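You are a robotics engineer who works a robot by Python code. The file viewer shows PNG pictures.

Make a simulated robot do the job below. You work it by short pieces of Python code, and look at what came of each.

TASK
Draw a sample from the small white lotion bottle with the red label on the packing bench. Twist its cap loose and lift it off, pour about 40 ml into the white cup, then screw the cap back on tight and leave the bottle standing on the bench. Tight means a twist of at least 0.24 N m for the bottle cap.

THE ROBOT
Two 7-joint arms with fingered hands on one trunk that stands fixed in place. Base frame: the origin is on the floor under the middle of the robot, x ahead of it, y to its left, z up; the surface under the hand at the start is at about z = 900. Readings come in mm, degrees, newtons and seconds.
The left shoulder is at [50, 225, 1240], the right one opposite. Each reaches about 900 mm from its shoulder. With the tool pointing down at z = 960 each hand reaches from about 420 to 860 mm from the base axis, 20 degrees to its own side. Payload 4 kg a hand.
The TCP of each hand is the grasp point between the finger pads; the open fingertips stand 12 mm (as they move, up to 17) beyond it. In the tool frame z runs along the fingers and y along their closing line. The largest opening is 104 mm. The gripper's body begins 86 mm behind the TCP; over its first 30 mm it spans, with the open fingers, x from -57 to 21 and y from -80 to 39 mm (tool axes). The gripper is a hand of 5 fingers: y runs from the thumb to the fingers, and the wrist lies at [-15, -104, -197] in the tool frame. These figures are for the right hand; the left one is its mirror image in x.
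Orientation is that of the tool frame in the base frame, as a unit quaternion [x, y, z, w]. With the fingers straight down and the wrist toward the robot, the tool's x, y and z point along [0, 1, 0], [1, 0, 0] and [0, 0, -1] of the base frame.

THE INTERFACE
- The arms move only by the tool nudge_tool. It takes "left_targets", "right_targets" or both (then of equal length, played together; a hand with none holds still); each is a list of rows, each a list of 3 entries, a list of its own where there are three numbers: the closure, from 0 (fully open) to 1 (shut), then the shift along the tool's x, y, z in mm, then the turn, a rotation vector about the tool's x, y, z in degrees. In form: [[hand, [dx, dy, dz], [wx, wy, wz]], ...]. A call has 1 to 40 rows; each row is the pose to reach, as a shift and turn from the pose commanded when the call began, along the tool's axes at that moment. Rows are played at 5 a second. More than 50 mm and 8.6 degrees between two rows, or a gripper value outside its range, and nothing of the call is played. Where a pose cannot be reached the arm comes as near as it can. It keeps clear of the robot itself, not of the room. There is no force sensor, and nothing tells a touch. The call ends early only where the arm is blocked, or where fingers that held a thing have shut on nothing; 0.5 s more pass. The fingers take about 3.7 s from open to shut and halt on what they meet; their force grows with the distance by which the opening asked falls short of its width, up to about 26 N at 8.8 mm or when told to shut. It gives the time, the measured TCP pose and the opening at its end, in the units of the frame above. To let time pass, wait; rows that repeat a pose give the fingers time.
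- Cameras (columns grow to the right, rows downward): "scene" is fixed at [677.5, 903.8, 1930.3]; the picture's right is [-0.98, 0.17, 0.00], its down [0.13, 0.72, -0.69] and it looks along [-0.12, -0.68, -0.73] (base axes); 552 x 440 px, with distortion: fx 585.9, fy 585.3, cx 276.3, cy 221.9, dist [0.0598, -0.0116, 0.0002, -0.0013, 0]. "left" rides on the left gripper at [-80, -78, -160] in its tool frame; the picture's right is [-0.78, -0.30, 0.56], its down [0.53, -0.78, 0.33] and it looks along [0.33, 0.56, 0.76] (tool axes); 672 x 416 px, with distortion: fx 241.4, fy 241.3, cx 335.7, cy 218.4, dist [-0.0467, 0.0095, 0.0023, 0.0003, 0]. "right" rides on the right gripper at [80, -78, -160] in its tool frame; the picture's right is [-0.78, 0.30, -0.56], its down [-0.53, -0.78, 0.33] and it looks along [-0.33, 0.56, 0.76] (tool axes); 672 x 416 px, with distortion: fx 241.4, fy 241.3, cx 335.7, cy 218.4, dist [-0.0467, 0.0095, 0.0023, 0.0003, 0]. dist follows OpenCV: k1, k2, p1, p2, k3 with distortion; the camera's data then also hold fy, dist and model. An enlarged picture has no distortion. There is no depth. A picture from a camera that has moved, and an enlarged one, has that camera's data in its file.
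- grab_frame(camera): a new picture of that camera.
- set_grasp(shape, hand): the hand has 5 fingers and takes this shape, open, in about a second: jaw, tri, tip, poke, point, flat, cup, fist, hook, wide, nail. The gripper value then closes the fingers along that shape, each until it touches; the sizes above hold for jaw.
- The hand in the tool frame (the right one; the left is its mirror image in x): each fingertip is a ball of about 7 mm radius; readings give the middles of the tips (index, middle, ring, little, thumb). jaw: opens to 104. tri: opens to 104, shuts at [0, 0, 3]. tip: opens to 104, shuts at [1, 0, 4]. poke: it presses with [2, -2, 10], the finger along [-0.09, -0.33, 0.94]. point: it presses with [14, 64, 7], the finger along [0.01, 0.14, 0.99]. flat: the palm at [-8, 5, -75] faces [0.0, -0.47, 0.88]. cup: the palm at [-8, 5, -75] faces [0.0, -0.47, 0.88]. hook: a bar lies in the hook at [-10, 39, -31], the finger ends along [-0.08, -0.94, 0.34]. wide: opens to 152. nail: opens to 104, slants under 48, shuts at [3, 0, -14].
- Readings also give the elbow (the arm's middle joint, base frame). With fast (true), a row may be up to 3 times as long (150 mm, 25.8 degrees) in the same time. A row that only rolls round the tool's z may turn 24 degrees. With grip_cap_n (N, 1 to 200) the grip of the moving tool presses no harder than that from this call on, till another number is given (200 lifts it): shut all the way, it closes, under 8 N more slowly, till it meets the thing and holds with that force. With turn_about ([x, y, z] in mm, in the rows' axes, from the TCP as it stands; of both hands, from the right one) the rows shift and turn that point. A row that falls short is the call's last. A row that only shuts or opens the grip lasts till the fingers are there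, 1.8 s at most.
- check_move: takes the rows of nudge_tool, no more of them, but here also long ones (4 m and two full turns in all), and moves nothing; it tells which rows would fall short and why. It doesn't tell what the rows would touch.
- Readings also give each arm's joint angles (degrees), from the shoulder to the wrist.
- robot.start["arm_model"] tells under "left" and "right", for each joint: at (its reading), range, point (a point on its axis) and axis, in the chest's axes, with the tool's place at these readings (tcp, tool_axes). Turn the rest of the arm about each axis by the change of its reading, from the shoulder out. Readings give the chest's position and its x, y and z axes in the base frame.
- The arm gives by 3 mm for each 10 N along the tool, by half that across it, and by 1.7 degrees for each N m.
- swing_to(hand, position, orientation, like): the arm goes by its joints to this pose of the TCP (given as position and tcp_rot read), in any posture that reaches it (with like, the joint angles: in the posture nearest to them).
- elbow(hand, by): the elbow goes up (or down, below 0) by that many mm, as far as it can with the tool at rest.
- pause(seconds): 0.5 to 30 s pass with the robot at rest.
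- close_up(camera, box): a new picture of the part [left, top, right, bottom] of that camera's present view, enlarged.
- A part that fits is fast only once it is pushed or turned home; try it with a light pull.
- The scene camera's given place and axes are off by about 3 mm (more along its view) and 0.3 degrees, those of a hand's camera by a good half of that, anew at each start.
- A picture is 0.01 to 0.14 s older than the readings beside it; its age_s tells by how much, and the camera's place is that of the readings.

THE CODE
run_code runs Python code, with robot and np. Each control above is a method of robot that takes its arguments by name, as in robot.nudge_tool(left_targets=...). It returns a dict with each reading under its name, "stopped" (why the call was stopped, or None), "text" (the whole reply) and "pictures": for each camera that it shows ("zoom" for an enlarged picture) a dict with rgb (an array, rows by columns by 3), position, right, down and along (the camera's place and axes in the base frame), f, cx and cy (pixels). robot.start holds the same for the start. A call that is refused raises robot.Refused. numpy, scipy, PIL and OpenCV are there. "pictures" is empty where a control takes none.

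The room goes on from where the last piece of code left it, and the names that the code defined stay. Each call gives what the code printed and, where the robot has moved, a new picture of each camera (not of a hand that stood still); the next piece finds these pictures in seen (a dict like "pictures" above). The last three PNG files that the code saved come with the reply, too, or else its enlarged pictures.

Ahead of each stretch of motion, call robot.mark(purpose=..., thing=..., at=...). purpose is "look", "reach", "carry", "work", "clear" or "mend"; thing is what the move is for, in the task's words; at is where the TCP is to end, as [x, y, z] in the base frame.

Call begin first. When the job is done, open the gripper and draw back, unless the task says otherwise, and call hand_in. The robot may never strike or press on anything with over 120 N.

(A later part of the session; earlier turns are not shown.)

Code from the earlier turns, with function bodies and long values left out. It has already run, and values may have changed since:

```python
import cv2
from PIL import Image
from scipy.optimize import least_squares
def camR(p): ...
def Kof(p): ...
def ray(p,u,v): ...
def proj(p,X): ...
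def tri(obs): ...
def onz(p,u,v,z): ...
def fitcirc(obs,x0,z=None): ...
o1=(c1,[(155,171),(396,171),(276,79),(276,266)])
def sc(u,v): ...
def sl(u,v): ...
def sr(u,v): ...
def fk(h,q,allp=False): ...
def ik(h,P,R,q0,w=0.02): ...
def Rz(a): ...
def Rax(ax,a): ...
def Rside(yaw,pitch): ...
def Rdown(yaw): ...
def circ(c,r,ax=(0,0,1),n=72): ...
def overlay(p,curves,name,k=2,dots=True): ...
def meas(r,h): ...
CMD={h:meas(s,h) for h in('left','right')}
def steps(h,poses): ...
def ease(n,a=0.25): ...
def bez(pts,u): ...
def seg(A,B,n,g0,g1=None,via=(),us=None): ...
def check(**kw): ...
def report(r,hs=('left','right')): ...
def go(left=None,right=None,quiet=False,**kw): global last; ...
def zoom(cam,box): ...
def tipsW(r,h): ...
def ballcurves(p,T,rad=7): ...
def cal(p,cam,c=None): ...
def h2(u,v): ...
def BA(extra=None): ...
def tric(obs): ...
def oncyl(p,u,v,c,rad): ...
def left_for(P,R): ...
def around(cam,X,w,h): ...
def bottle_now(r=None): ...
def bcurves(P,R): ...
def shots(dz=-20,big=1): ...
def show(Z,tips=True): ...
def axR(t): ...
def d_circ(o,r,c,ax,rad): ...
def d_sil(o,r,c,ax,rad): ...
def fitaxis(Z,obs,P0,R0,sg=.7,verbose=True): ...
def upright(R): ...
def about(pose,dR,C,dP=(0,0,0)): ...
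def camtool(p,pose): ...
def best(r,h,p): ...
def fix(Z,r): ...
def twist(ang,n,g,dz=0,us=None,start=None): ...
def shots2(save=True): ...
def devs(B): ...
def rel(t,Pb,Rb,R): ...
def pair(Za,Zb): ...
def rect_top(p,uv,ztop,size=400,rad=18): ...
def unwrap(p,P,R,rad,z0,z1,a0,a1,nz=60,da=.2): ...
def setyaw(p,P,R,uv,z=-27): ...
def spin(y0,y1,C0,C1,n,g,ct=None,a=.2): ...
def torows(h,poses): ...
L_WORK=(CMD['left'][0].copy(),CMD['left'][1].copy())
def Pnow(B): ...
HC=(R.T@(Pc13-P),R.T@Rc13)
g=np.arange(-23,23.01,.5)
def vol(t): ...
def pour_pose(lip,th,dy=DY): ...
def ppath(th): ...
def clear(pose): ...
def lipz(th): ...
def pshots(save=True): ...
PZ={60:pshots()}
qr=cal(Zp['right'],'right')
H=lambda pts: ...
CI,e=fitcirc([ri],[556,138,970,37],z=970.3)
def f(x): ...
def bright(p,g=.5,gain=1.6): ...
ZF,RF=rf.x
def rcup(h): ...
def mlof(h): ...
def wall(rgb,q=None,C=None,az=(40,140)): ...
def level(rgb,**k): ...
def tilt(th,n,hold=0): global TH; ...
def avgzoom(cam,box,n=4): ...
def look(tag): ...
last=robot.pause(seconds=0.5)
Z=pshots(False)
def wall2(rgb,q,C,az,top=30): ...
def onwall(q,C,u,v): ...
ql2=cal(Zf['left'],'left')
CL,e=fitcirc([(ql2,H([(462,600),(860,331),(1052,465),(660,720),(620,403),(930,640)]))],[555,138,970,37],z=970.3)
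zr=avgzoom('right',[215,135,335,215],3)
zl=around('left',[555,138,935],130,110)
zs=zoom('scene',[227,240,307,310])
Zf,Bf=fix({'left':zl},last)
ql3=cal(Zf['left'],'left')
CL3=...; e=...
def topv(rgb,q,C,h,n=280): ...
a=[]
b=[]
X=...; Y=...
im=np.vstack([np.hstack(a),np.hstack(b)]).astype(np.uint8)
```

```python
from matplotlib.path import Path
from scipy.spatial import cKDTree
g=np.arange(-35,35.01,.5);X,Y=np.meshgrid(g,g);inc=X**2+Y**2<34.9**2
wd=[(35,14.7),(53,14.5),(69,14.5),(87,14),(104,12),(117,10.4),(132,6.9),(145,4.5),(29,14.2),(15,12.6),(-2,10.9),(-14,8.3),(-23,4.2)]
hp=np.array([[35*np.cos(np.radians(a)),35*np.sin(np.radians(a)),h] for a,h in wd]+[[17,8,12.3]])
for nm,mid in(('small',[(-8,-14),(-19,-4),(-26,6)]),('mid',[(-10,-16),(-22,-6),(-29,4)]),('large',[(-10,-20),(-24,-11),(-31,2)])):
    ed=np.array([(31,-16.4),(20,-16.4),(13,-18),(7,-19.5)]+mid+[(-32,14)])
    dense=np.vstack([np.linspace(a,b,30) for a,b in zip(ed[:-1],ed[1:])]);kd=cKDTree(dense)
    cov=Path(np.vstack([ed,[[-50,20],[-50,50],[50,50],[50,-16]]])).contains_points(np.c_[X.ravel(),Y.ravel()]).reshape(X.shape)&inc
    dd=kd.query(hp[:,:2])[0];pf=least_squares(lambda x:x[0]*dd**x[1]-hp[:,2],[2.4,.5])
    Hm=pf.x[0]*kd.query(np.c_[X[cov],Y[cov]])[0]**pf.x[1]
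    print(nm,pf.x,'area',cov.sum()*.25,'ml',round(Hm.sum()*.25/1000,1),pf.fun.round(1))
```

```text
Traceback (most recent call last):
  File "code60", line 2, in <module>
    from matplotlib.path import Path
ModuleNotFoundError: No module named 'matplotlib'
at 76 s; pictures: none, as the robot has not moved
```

```python
from scipy.spatial import cKDTree
g=np.arange(-35,35.01,.5);X,Y=np.meshgrid(g,g);inc=X**2+Y**2<34.9**2
wd=[(35,14.7),(53,14.5),(69,14.5),(87,14),(104,12),(117,10.4),(132,6.9),(145,4.5),(29,14.2),(15,12.6),(-2,10.9),(-14,8.3),(-23,4.2)]
hp=np.array([[35*np.cos(np.radians(a)),35*np.sin(np.radians(a)),h] for a,h in wd]+[[17,8,12.3]])
for nm,mid in(('small',[(-8,-14),(-19,-4),(-26,6)]),('mid',[(-10,-16),(-22,-6),(-29,4)]),('large',[(-10,-20),(-24,-11),(-31,2)])):
    ed=np.array([(31,-16.4),(20,-16.4),(13,-18),(7,-19.5)]+mid+[(-32,14)])
    dense=np.vstack([np.linspace(a,b,30) for a,b in zip(ed[:-1],ed[1:])]);kd=cKDTree(dense)
    m=np.zeros(X.shape,np.uint8);cv2.fillPoly(m,[np.round((np.vstack([ed,[[-50,20],[-50,50],[50,50],[50,-16]]])+35)*2).astype(np.int32)],1);cov=(m>0)&inc
    dd=kd.query(hp[:,:2])[0];pf=least_squares(lambda x:x[0]*dd**x[1]-hp[:,2],[2.4,.5])
    Hm=pf.x[0]*kd.query(np.c_[X[cov],Y[cov]])[0]**pf.x[1]
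    print(nm,pf.x,'area',cov.sum()*.25,'ml',round(Hm.sum()*.25/1000,1),pf.fun.round(1))
def ppath2(th):
    P,R=ppath(th);u=np.clip((th-70)/30,0,1);return P+np.array([-8,-19,0])*u,R
print([clear(ppath2(t)) for t in (70,75,80,85,90,100,113)])
print(robot.check_move(left_targets=torows('left',[(*ppath2(36+77*u),1) for u in ease(14)]))['text'][:60])
```

```text
small [2.55 0.47] area 2642.25 ml 24.6 [-1.   0.5  0.9  0.3  0.7  0.8  2.1  1.8 -1.  -1.  -1.7 -1.4  0.  -0.9]
mid [2.58 0.46] area 2773.25 ml 26.1 [-1.   0.5  1.1  0.2  0.7  0.8  2.1  1.8 -1.1 -1.  -1.6 -1.3  0.1 -0.9]
large [2.58 0.46] area 2937.75 ml 27.5 [-1.   0.5  1.1  0.2  0.7  0.8  2.1  1.8 -1.1 -1.  -1.6 -1.3  0.1 -0.9]
[(16, 13, 978), (14, 11, 977), (15, 11, 978), (15, 11, 979), (19, 14, 983), (24, 21, 991), (31, 32, 1001)]
every row is in reach
left fingertips at the last pose, as n
at 77 s; pictures: scene
```

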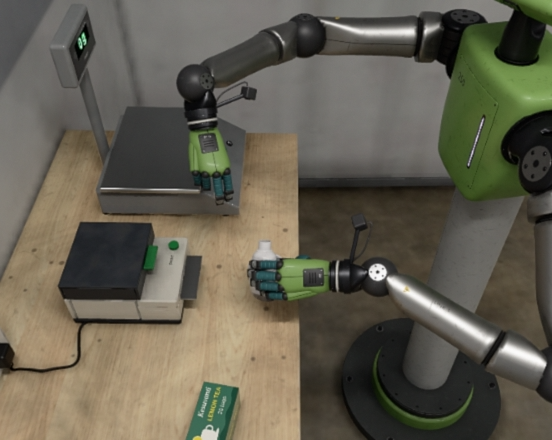

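```python
robot.mark(purpose='work',thing='pour lotion into the white cup',at=ppath2(115)[0].tolist())
r=go(left=[(*ppath2(36+79*u),1) for u in ease(14)],quiet=True);TH=115
SEQ=[]
def snap():
    z=zoom('right',[215,135,335,215]);SEQ.append((last['t'],z))
snap()
for i in range(2):
    last=robot.pause(seconds=0.5);snap()
print([t for t,z in SEQ])
Image.fromarray(np.hstack([bright(z,.42,1.55)['rgb'][:,180:560] for t,z in SEQ])).save('a.png')
```

```text
[80.2, 80.8, 81.3]
at 81 s; pictures: scene, left, a.png
```

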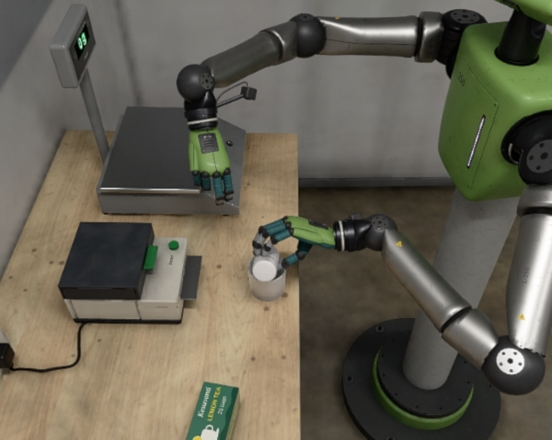

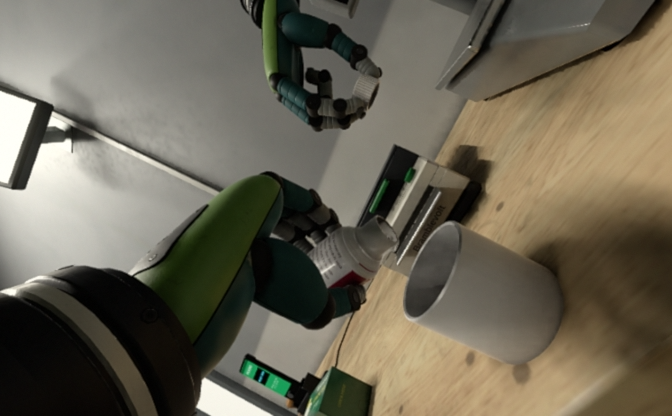

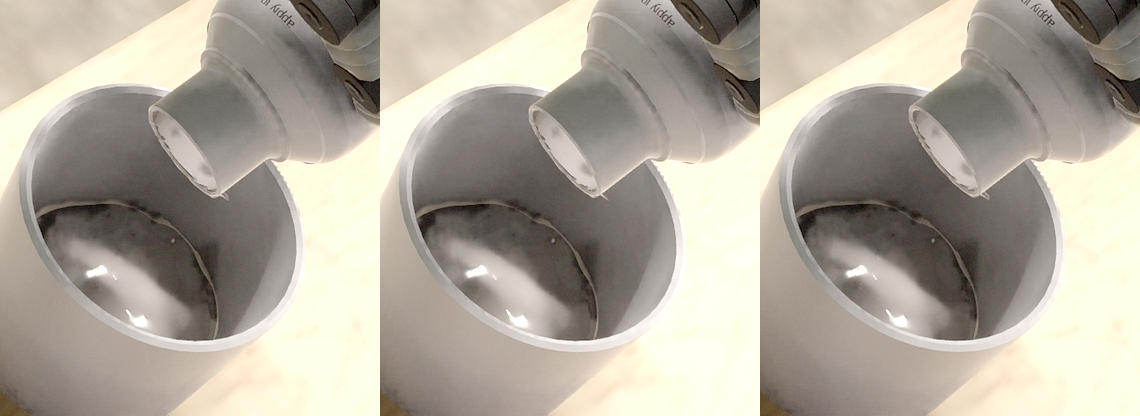

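```python
last=robot.pause(seconds=0.5);snap();zl_=zoom('left',[350,195,450,265]);print(last['t'])
overlay(bright(SEQ[-1][1],.42,1.55),[],'a.png');overlay(bright(zl_,.55,1.5),[],'b.png',k=1)
```

```text
81.8
at 82 s; pictures: scene, a.png, b.png
```

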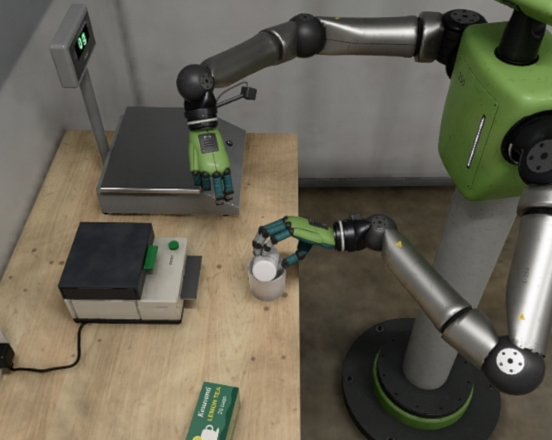

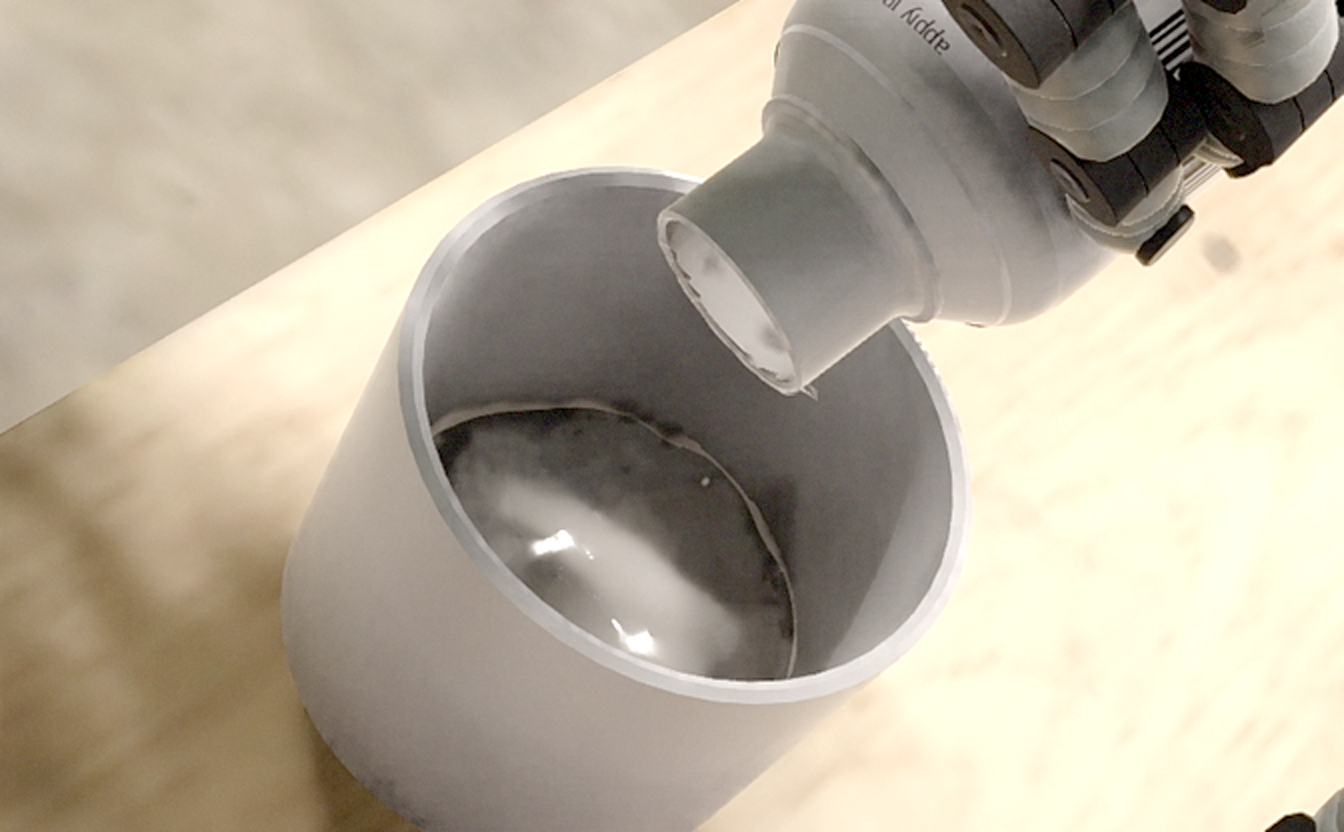

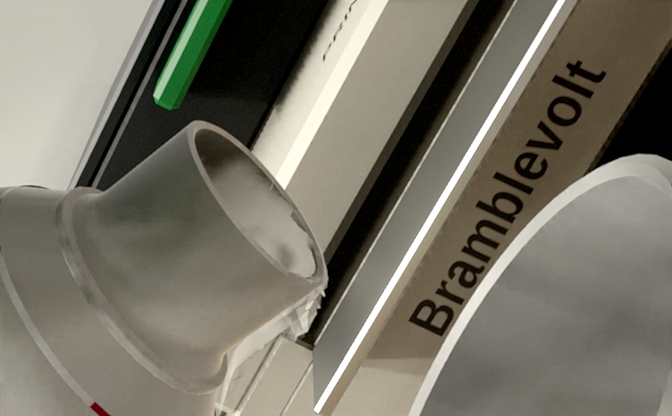

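```python
def tilt2(th,n):
    global TH
    go(left=[(*ppath2(t),1) for t in np.linspace(TH,th,n+1)[1:]],quiet=True);TH=th
def look2():
    snap();zl_=zoom('left',[350,195,450,265]);print(last['t'])
    overlay(bright(SEQ[-1][1],.42,1.55),[],'a.png');overlay(bright(zl_,.55,1.5),[],'b.png',k=1)
tilt2(120,5);look2()
```

```text
83.2
at 83 s; pictures: scene, left, a.png, b.png
```

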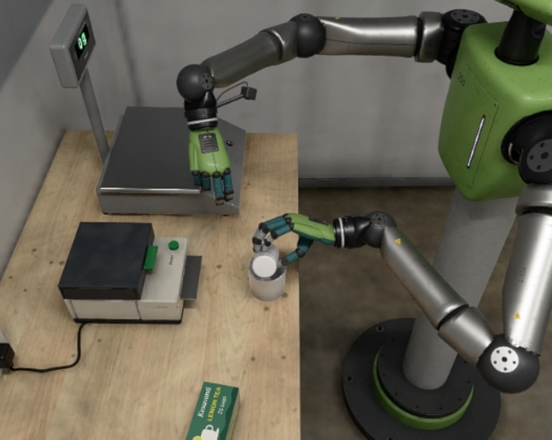

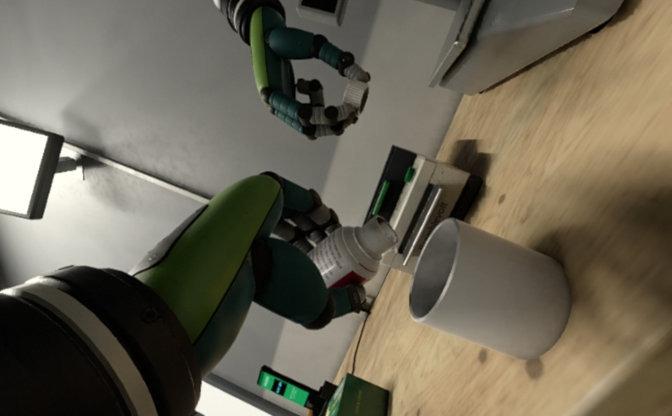

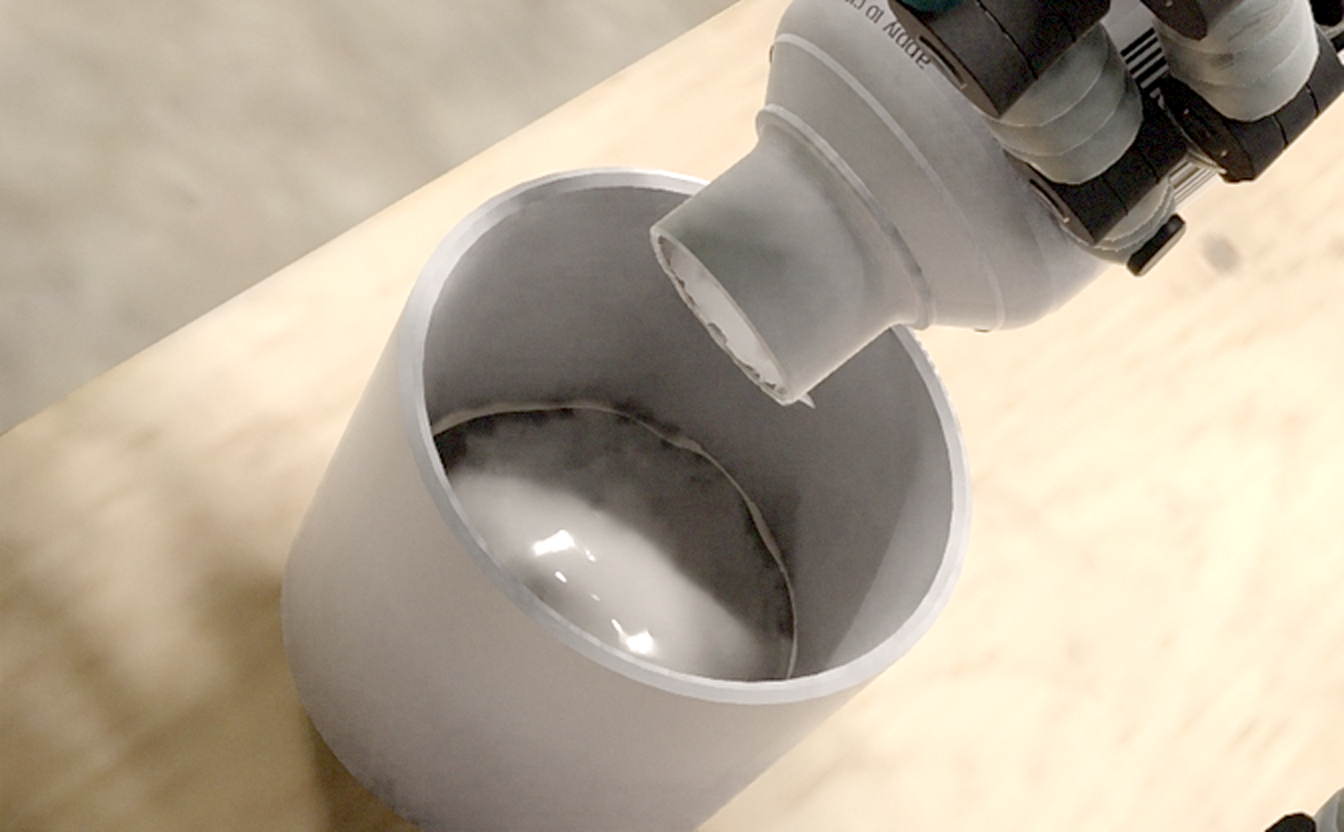

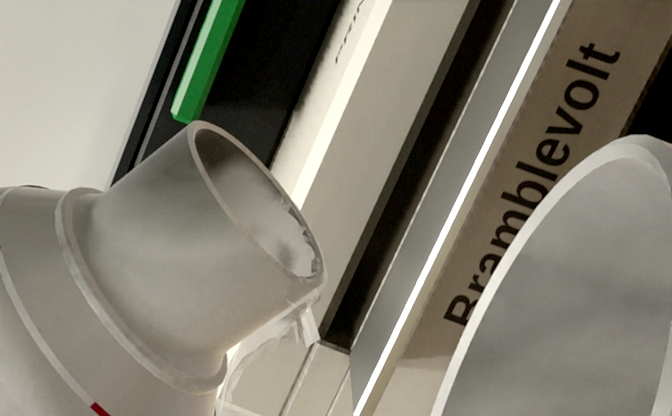

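```python
tilt2(125,7);look2()
```

```text
85.0
at 85 s; pictures: scene, left, a.png, b.png
```

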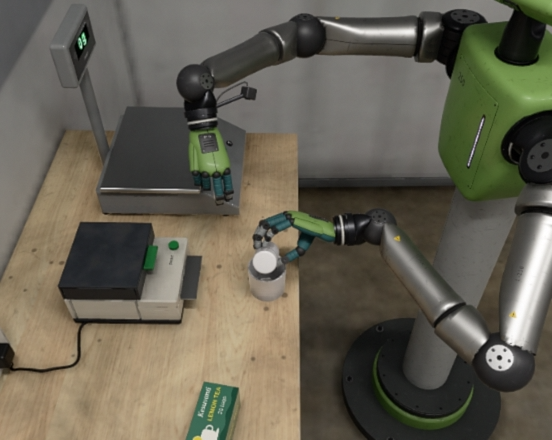

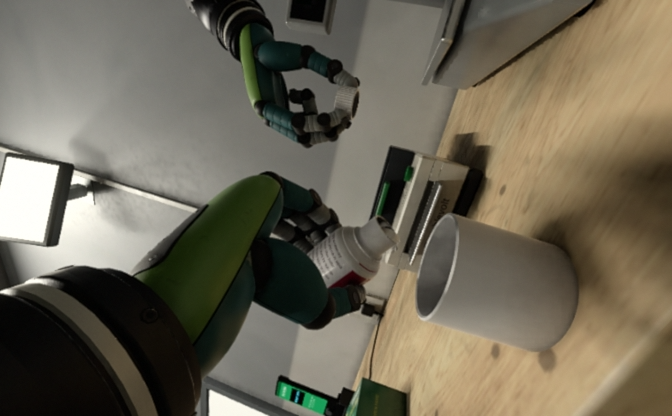

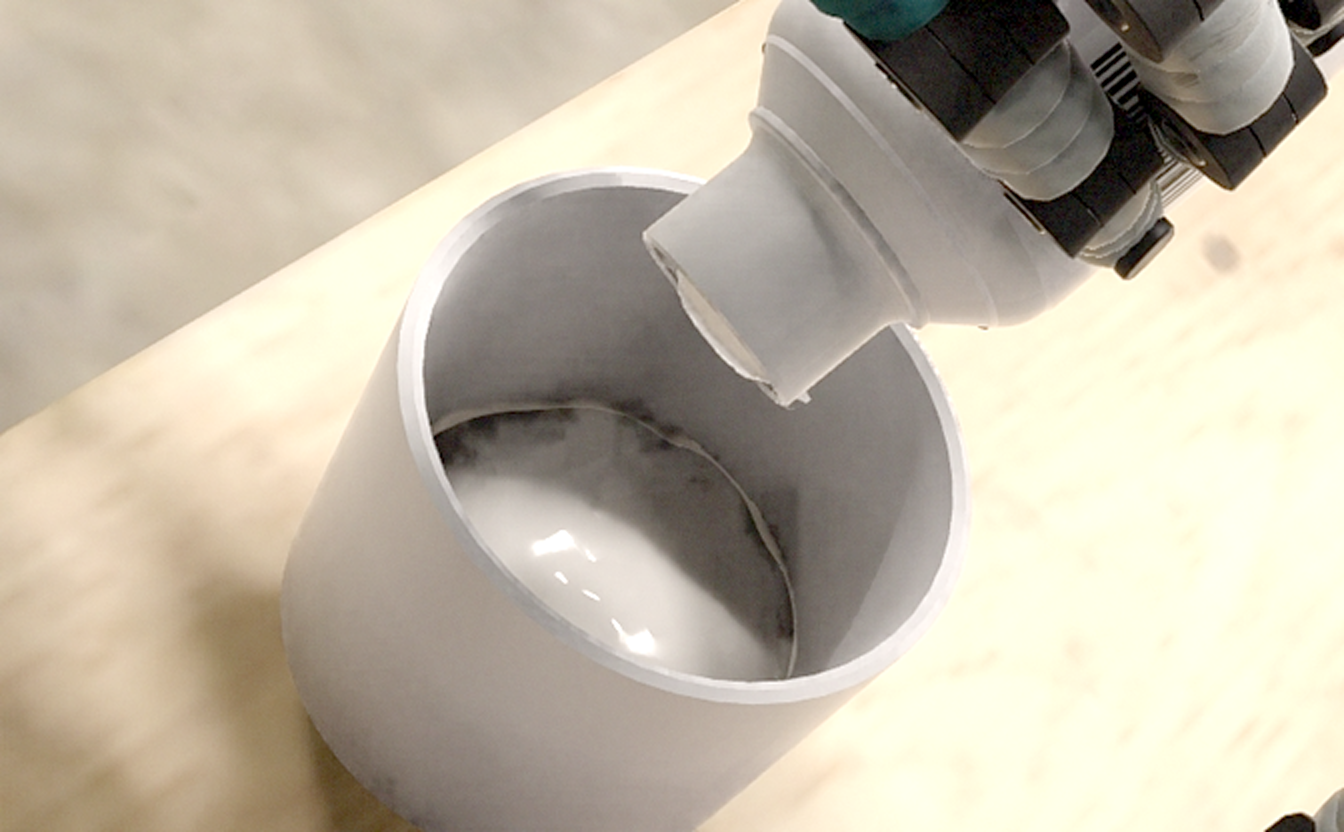

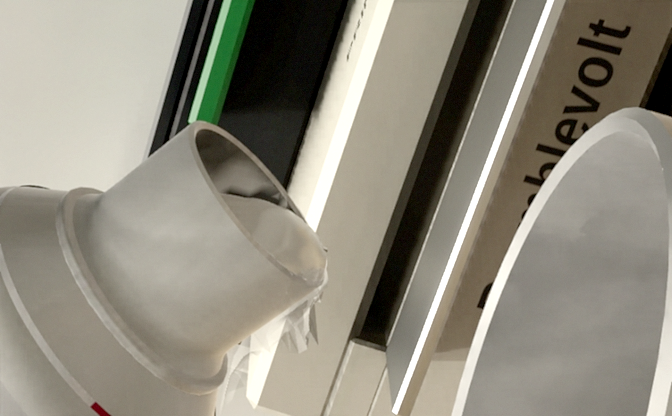

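```python
last=robot.pause(seconds=0.5);look2()
```

```text
89.0
at 89 s; pictures: scene, a.png, b.png
```

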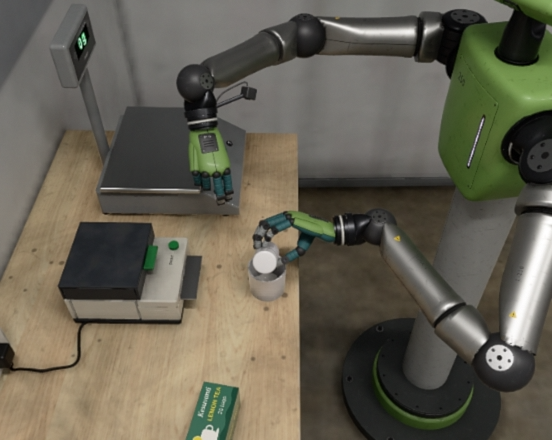

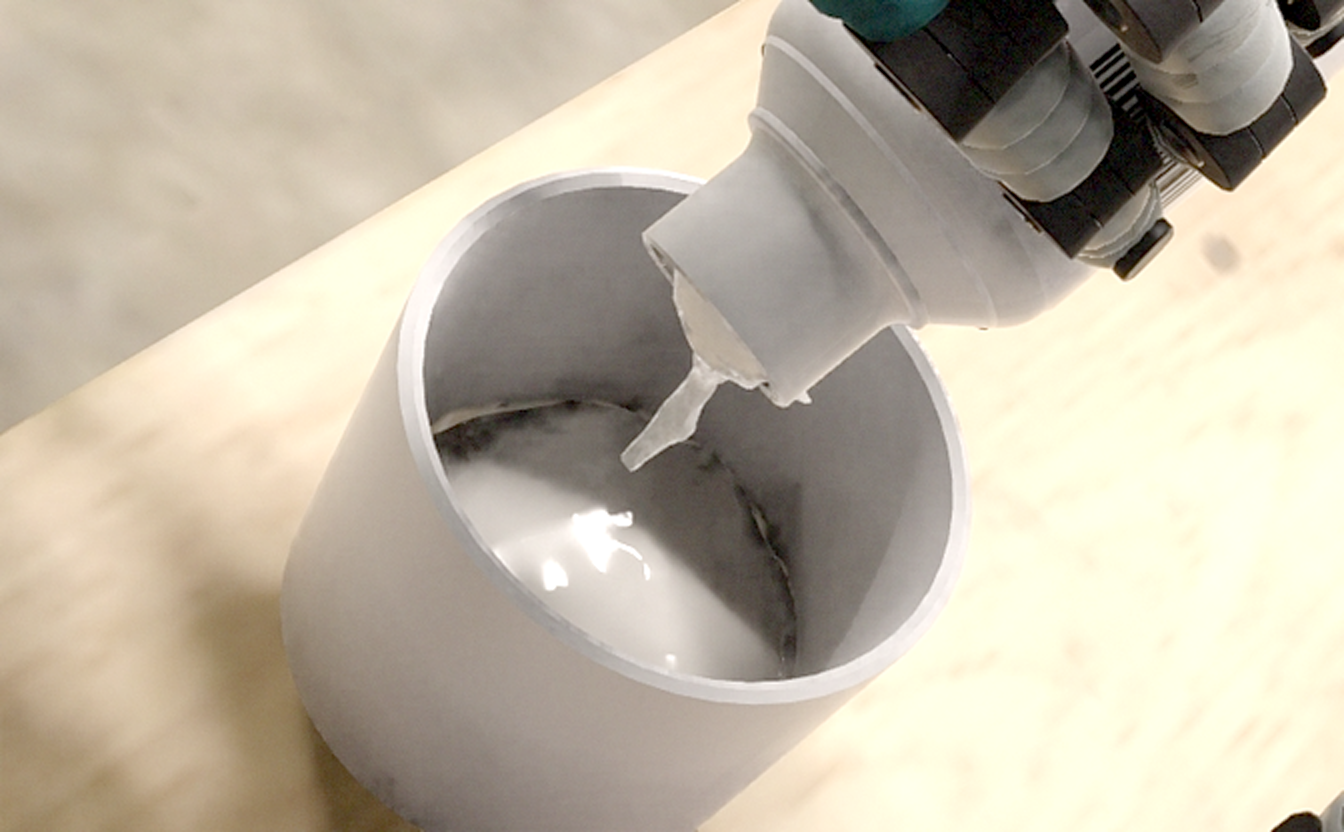

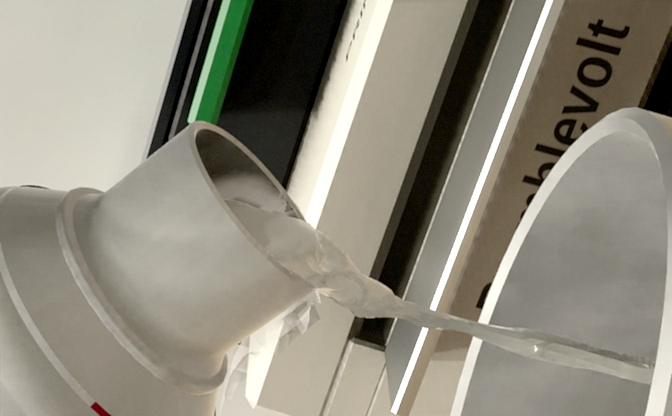

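```python
go(left=[(*ppath2(t),1) for t in [118,110,102,94,86,79,72,65,58,51,45,40,37,36]],quiet=True);TH=36
print(last['t'])
zr2=avgzoom('right',[215,135,335,215],3);zl2=around('left',[555,138,935],130,110)
overlay(bright(zr2,.5,1.55),[],'a.png');overlay(bright(zl2,.6,1.4),[],'b.png');r36b=last
```

```text
95.1
at 95 s; pictures: scene, left, a.png, b.png
```

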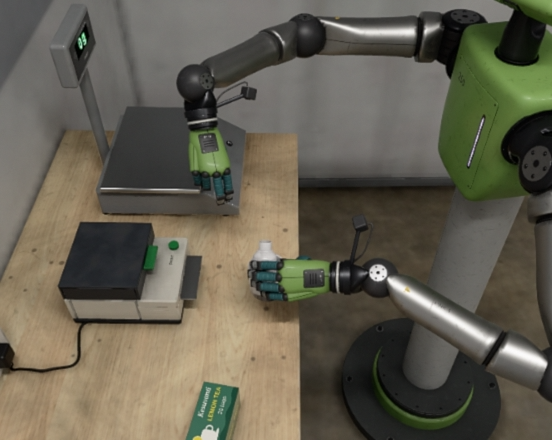

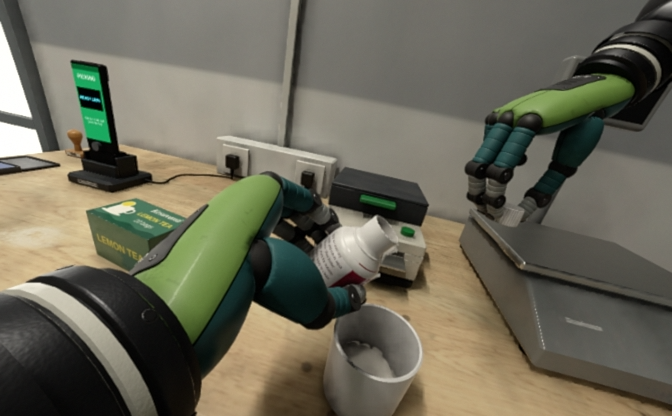

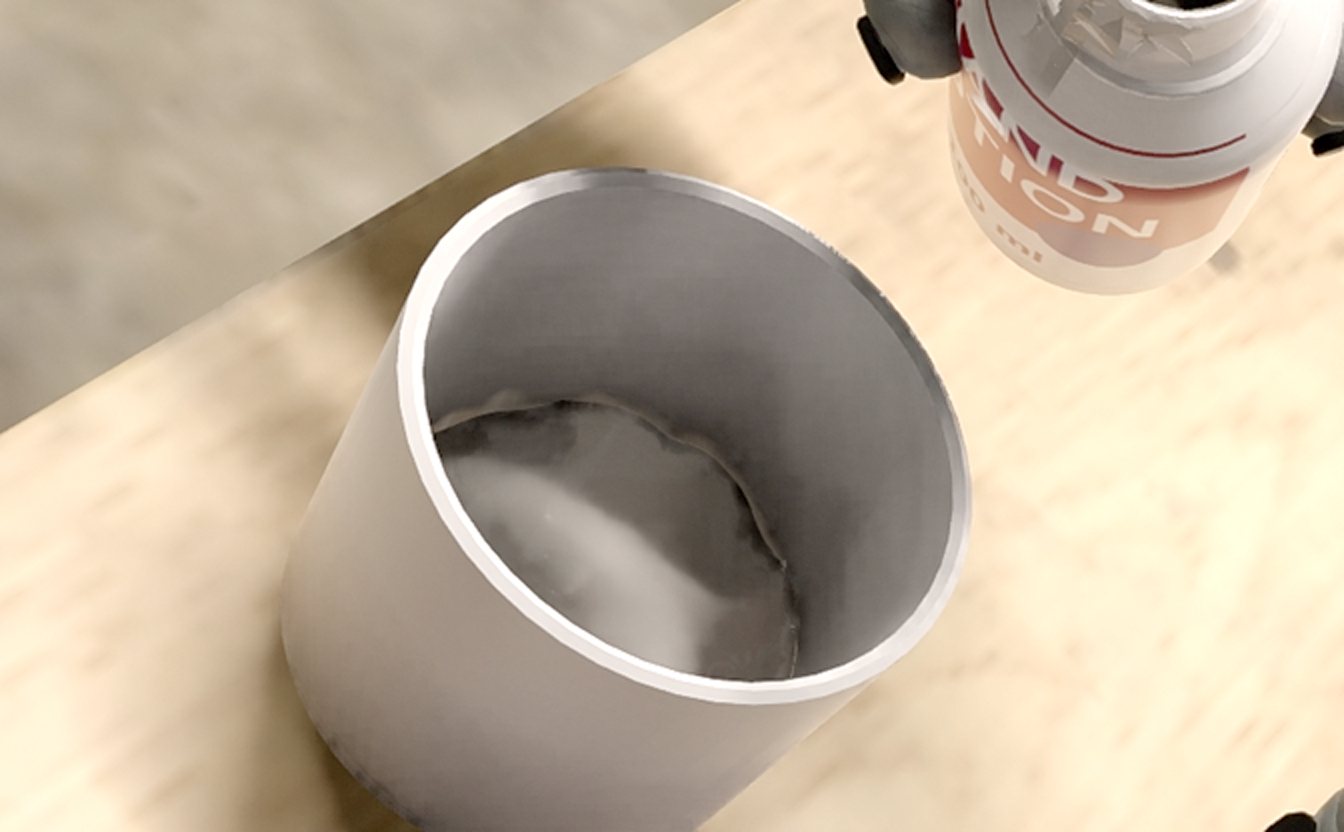

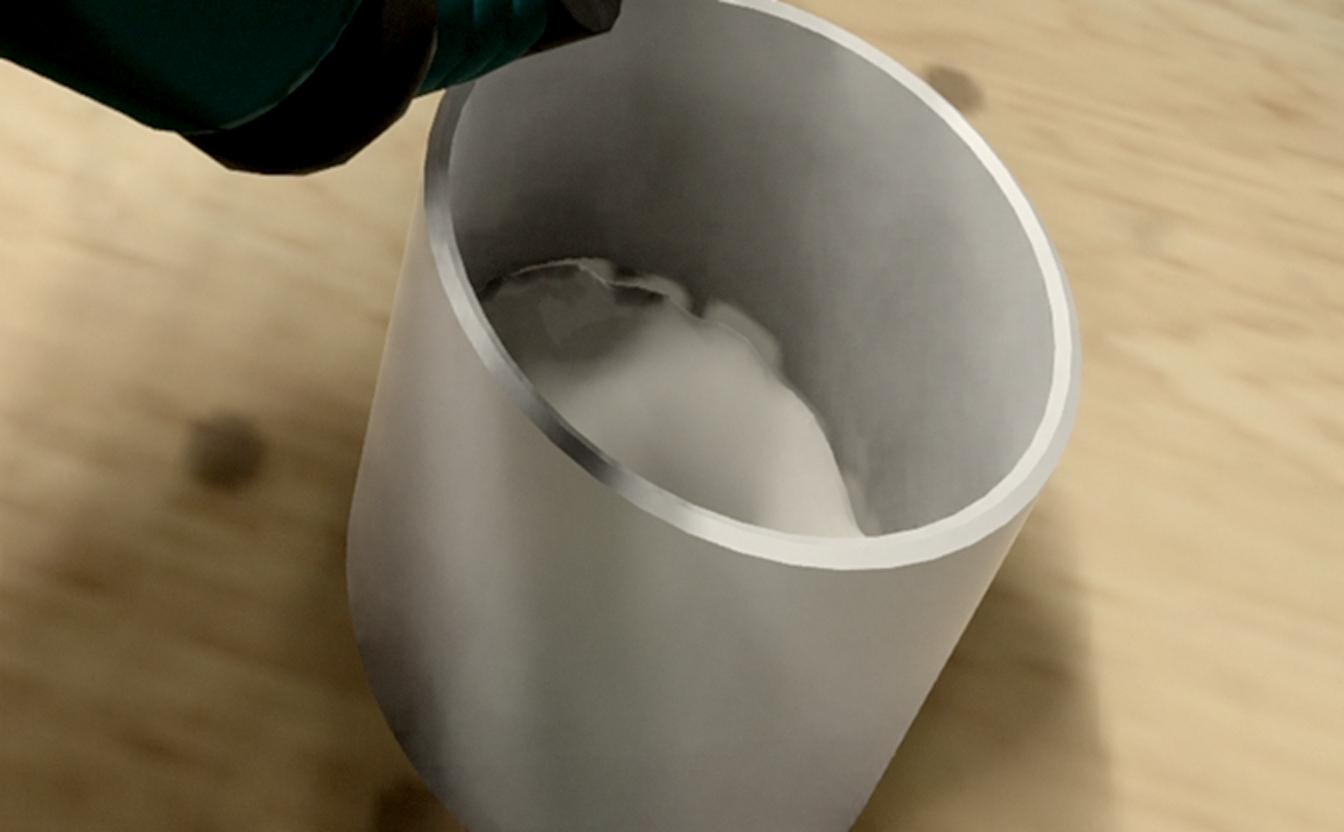

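```python
Zf,Bf=fix({'left':zl2},last);ql4=cal(Zf['left'],'left')
CL4,e=fitcirc([(ql4,H([(448,195),(750,7),(900,86),(1055,350),(845,537),(640,479),(525,375),(1010,472)]))],[555,138,970,37],z=970.3);print(CL4,e)
wl=[onwall(ql4,CL4,*h2(*uv)) for uv in[(485,295),(520,273),(575,263),(615,283),(660,294),(700,318),(750,343),(785,385),(820,430),(845,490),(862,530)]];print(wl)
wr=[onwall(qr,CI,*h2(*uv)) for uv in[(793,670),(795,620),(782,562),(748,495),(700,447),(640,418),(585,401),(520,405),(470,416),(440,428)]];print(wr)
for h in range(8,26,2):
    u1,v1,X,Y=topv(zr2['rgb'],qr,CI,h);u2,v2,_,_=topv(zl2['rgb'],ql4,CL4,h);m=v1&v2&(X**2+Y**2<29**2)
    print(h,m.sum(),round(np.corrcoef(u1[m],u2[m])[0,1],3))
```

```text
[555.56 137.22 970.3   36.7 ] 0.4333844590270459
[(36, 13.2), (26, 14.7), (11, 14.5), (0, 10.6), (-12, 10.3), (-23, 8.6), (-36, 9.4), (-47, 7.3), (-59, 6.4), (-71, 3.6), (-80, 3.2)]
[(20, 15.3), (35, 15.0), (51, 15.0), (71, 15.6), (88, 15.2), (104, 12.9), (118, 11.7), (133, 7.5), (144, 4.6), (152, 2.6)]
8 1558 0.983
10 2425 0.991
12 3427 0.989
14 4550 0.979
16 5772 0.957
18 7112 0.929
20 8543 0.892
22 10058 0.854
24 11660 0.82
at 95 s; pictures: none, as the robot has not moved
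```

```python
def right_for(captop,yaw):
    R=Rdown(yaw);return np.array(captop)-R@HC[0],R
HV=right_for([563.1,53.1,1128],128)
pl=[(*ppath(36*(1-u)),1) for u in ease(9)];pl+=[pl[-1]]*3
pr=seg(CMD['right'],HV,12,1,via=[[628,15,1140],HV[0]+[5,-3,35]])
print(steps('left',pl),steps('right',pr),pl[-1][0],L_WORK[0])
c=check(left=pl,right=pr)
if 'every row' in c['text']:
    robot.mark(purpose='carry',thing='bottle cap',at=HV[0].tolist())
    r=go(left=pl,right=pr)
    Z14=shots2(True);r14=last;Z14f,B14=fix(Z14,last);devs(B14)
```

```text
[24.   5.1] [14.2  3.3] [ 562.45   55.27 1054.94] [ 561.48   54.26 1055.87]
every row is in reach
left fingertips at the last pose, as now bent (base frame): [[587.0, 60.0, 1060.0], [587.0, 62.0, 1044.0], [586.0, 68.0, 1028.0], [575.0, 79.0, 1014.0], [538.0, 42.0, 1056.0]]
right fingertips at the last pose, as now bent (base frame): [[545.0, 62.0, 1121.0], [557.0, 71.0, 1120.0], [585.0, 64.0, 1190.0], [596.0, 69.0, 1194.0], [574.0, 36.0, 1122.0]]
t 98.5 stopped None
left [ 563.1   54.1 1055.2] dP [ 0.65 -1.17  0.26] dR [0.11 0.17 0.03] gap 33.2
   q [23.2, 39.1, -40.5, 117.8, 1.3, -28.4, 128.6] elbow [173.5, 437.9, 989.4]
   tips [[-5.8, 24.2, 2.8], [10.5, 24.5, 4.0], [27.6, 26.2, -0.2], [42.7, 19.8, -12.3], [-1.6, -28.4, 2.9]]
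right [ 563.2   53.1 1124.5] dP [-0.07  1.97  0.43] dR [ 0.14  0.29 -0.19] gap 24.5
   q [92.9, 5.9, -79.1, 52.0, 122.3, -93.7, -77.1] elbow [400.6, -238.5, 1261.7]
   tips [[8.3, 19.1, 2.2], [-8.5, 18.1, 4.4], [-25.2, -4.3, -66.4], [-36.5, -5.7, -69.9], [0.2, -18.5, 2.1]]
right [ 563.37   52.09 1124.36] [0.11 0.97 0.29] [ 0.13  0.32 -0.11]
left [ 563.3    54.65 1054.81] [ 0.85 -0.62 -0.13] [0.18 0.12 0.13]
at 99 s; pictures: scene, right, left, a.png, b.png, c.png
```

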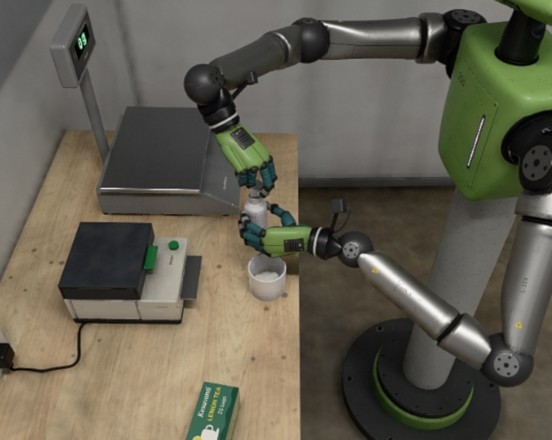

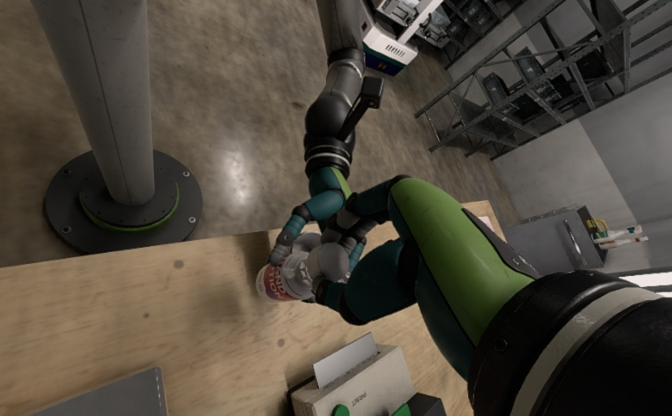

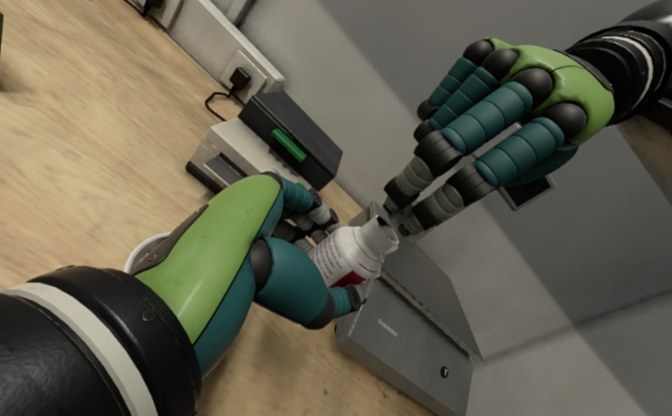

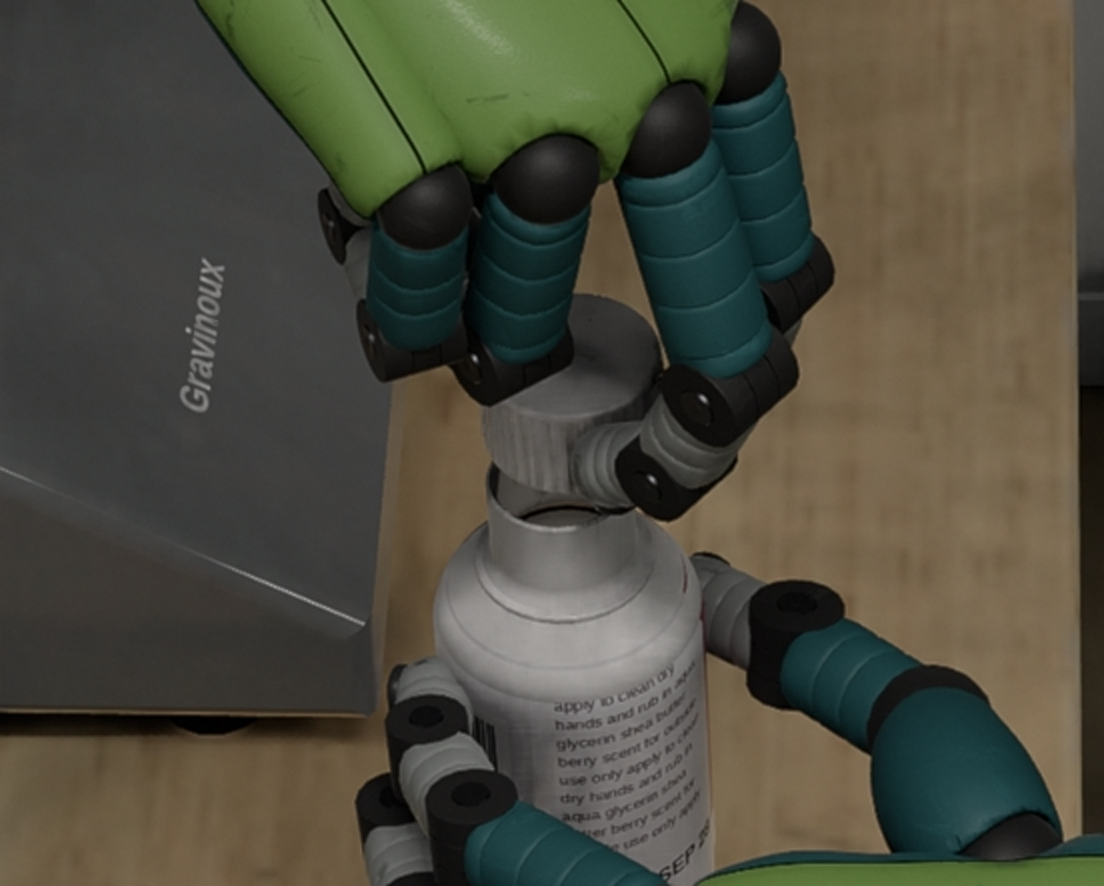

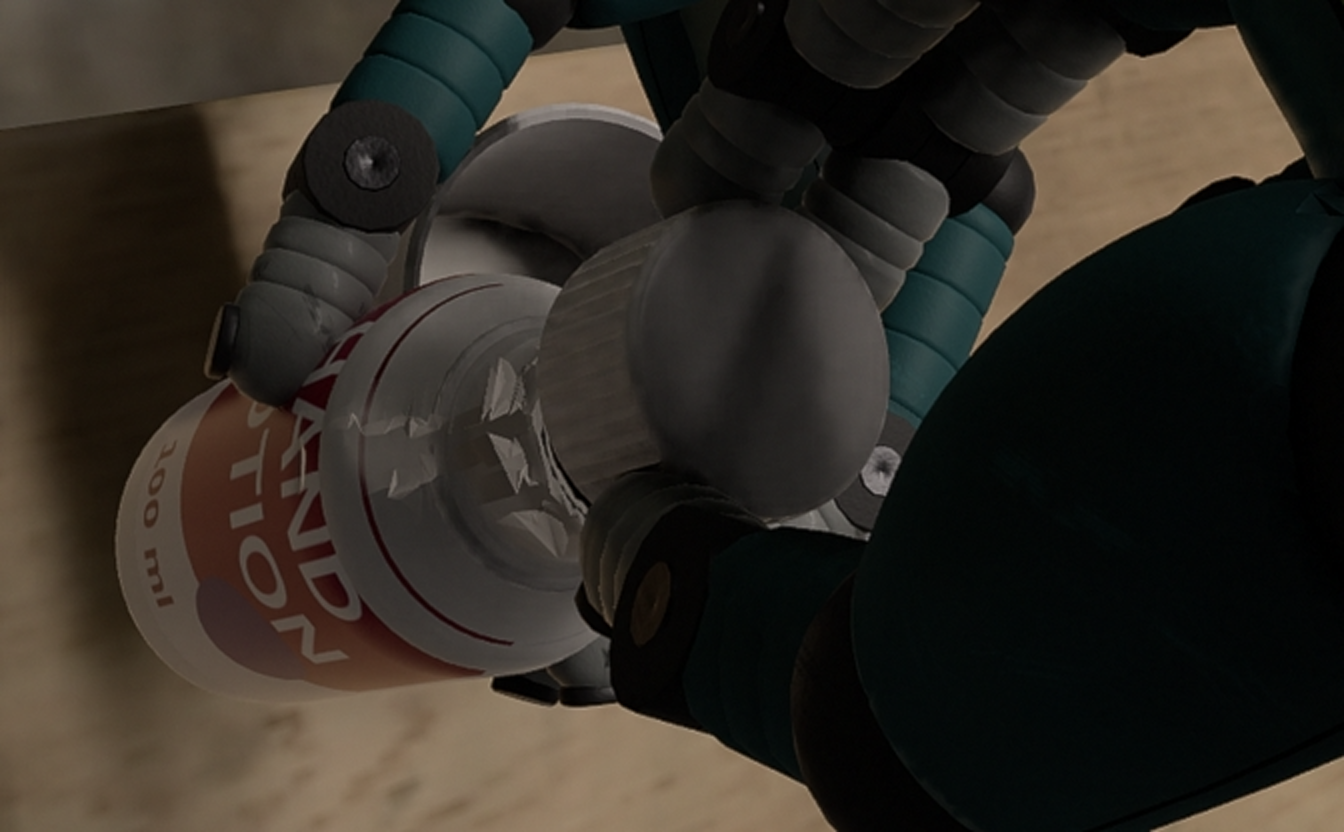

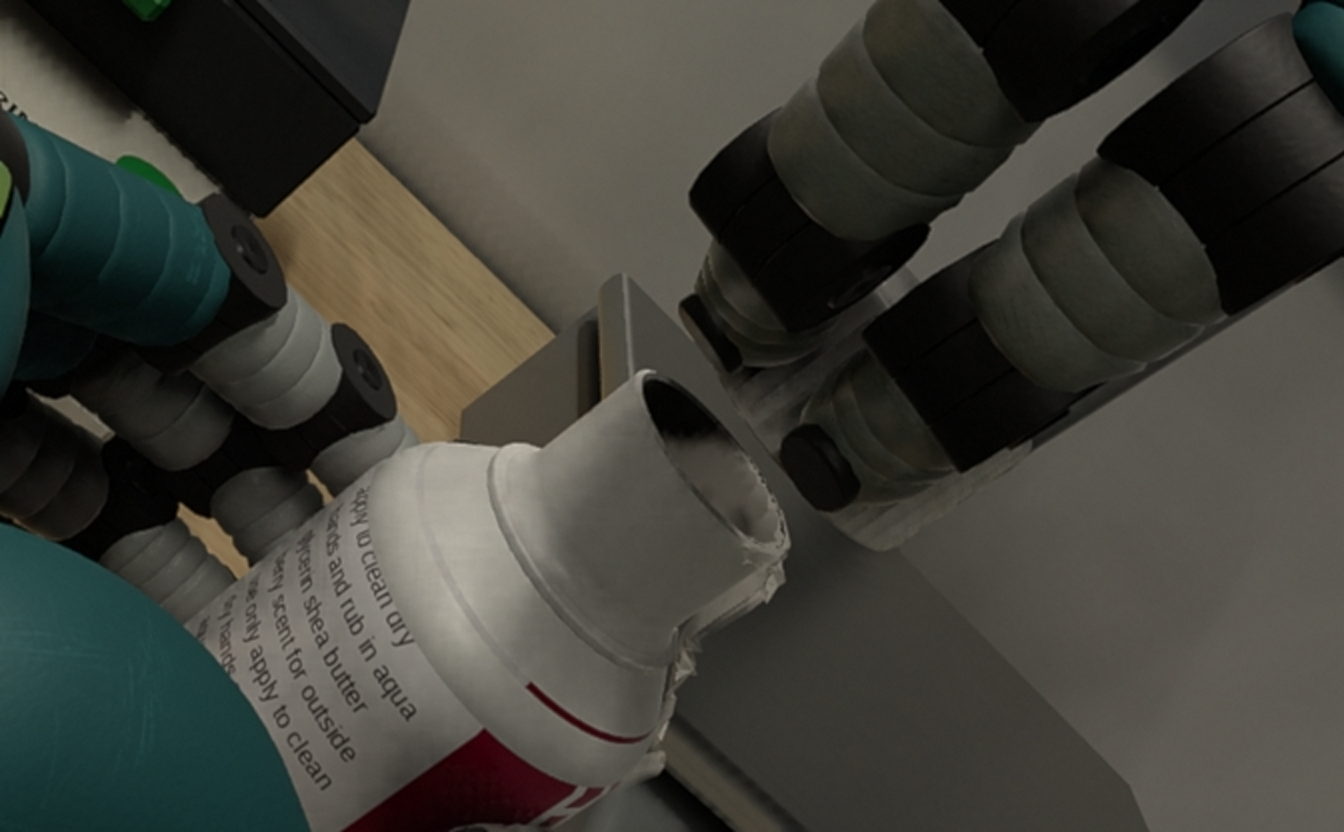

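```python
zs=avgzoom('scene',[227,240,307,310],3);qs=cal(zs,'scene')
CS,e=fitcirc([(qs,o1[1])],[555,138,970,40],z=970.3);print(CS,e)
q=dict(qs);q['rgb']=np.clip((zs['rgb']-30)*2.0,0,255).astype(np.uint8)
overlay(q,[circ([*CS[:2],ZF+h],rcup(h)) for h in (0,10)],'a.png')
overlay(q,[],'b.png')
```

```text
[555.46 138.15 970.3   39.85] 0.11298257835849057
at 99 s; pictures: a.png, b.png
```

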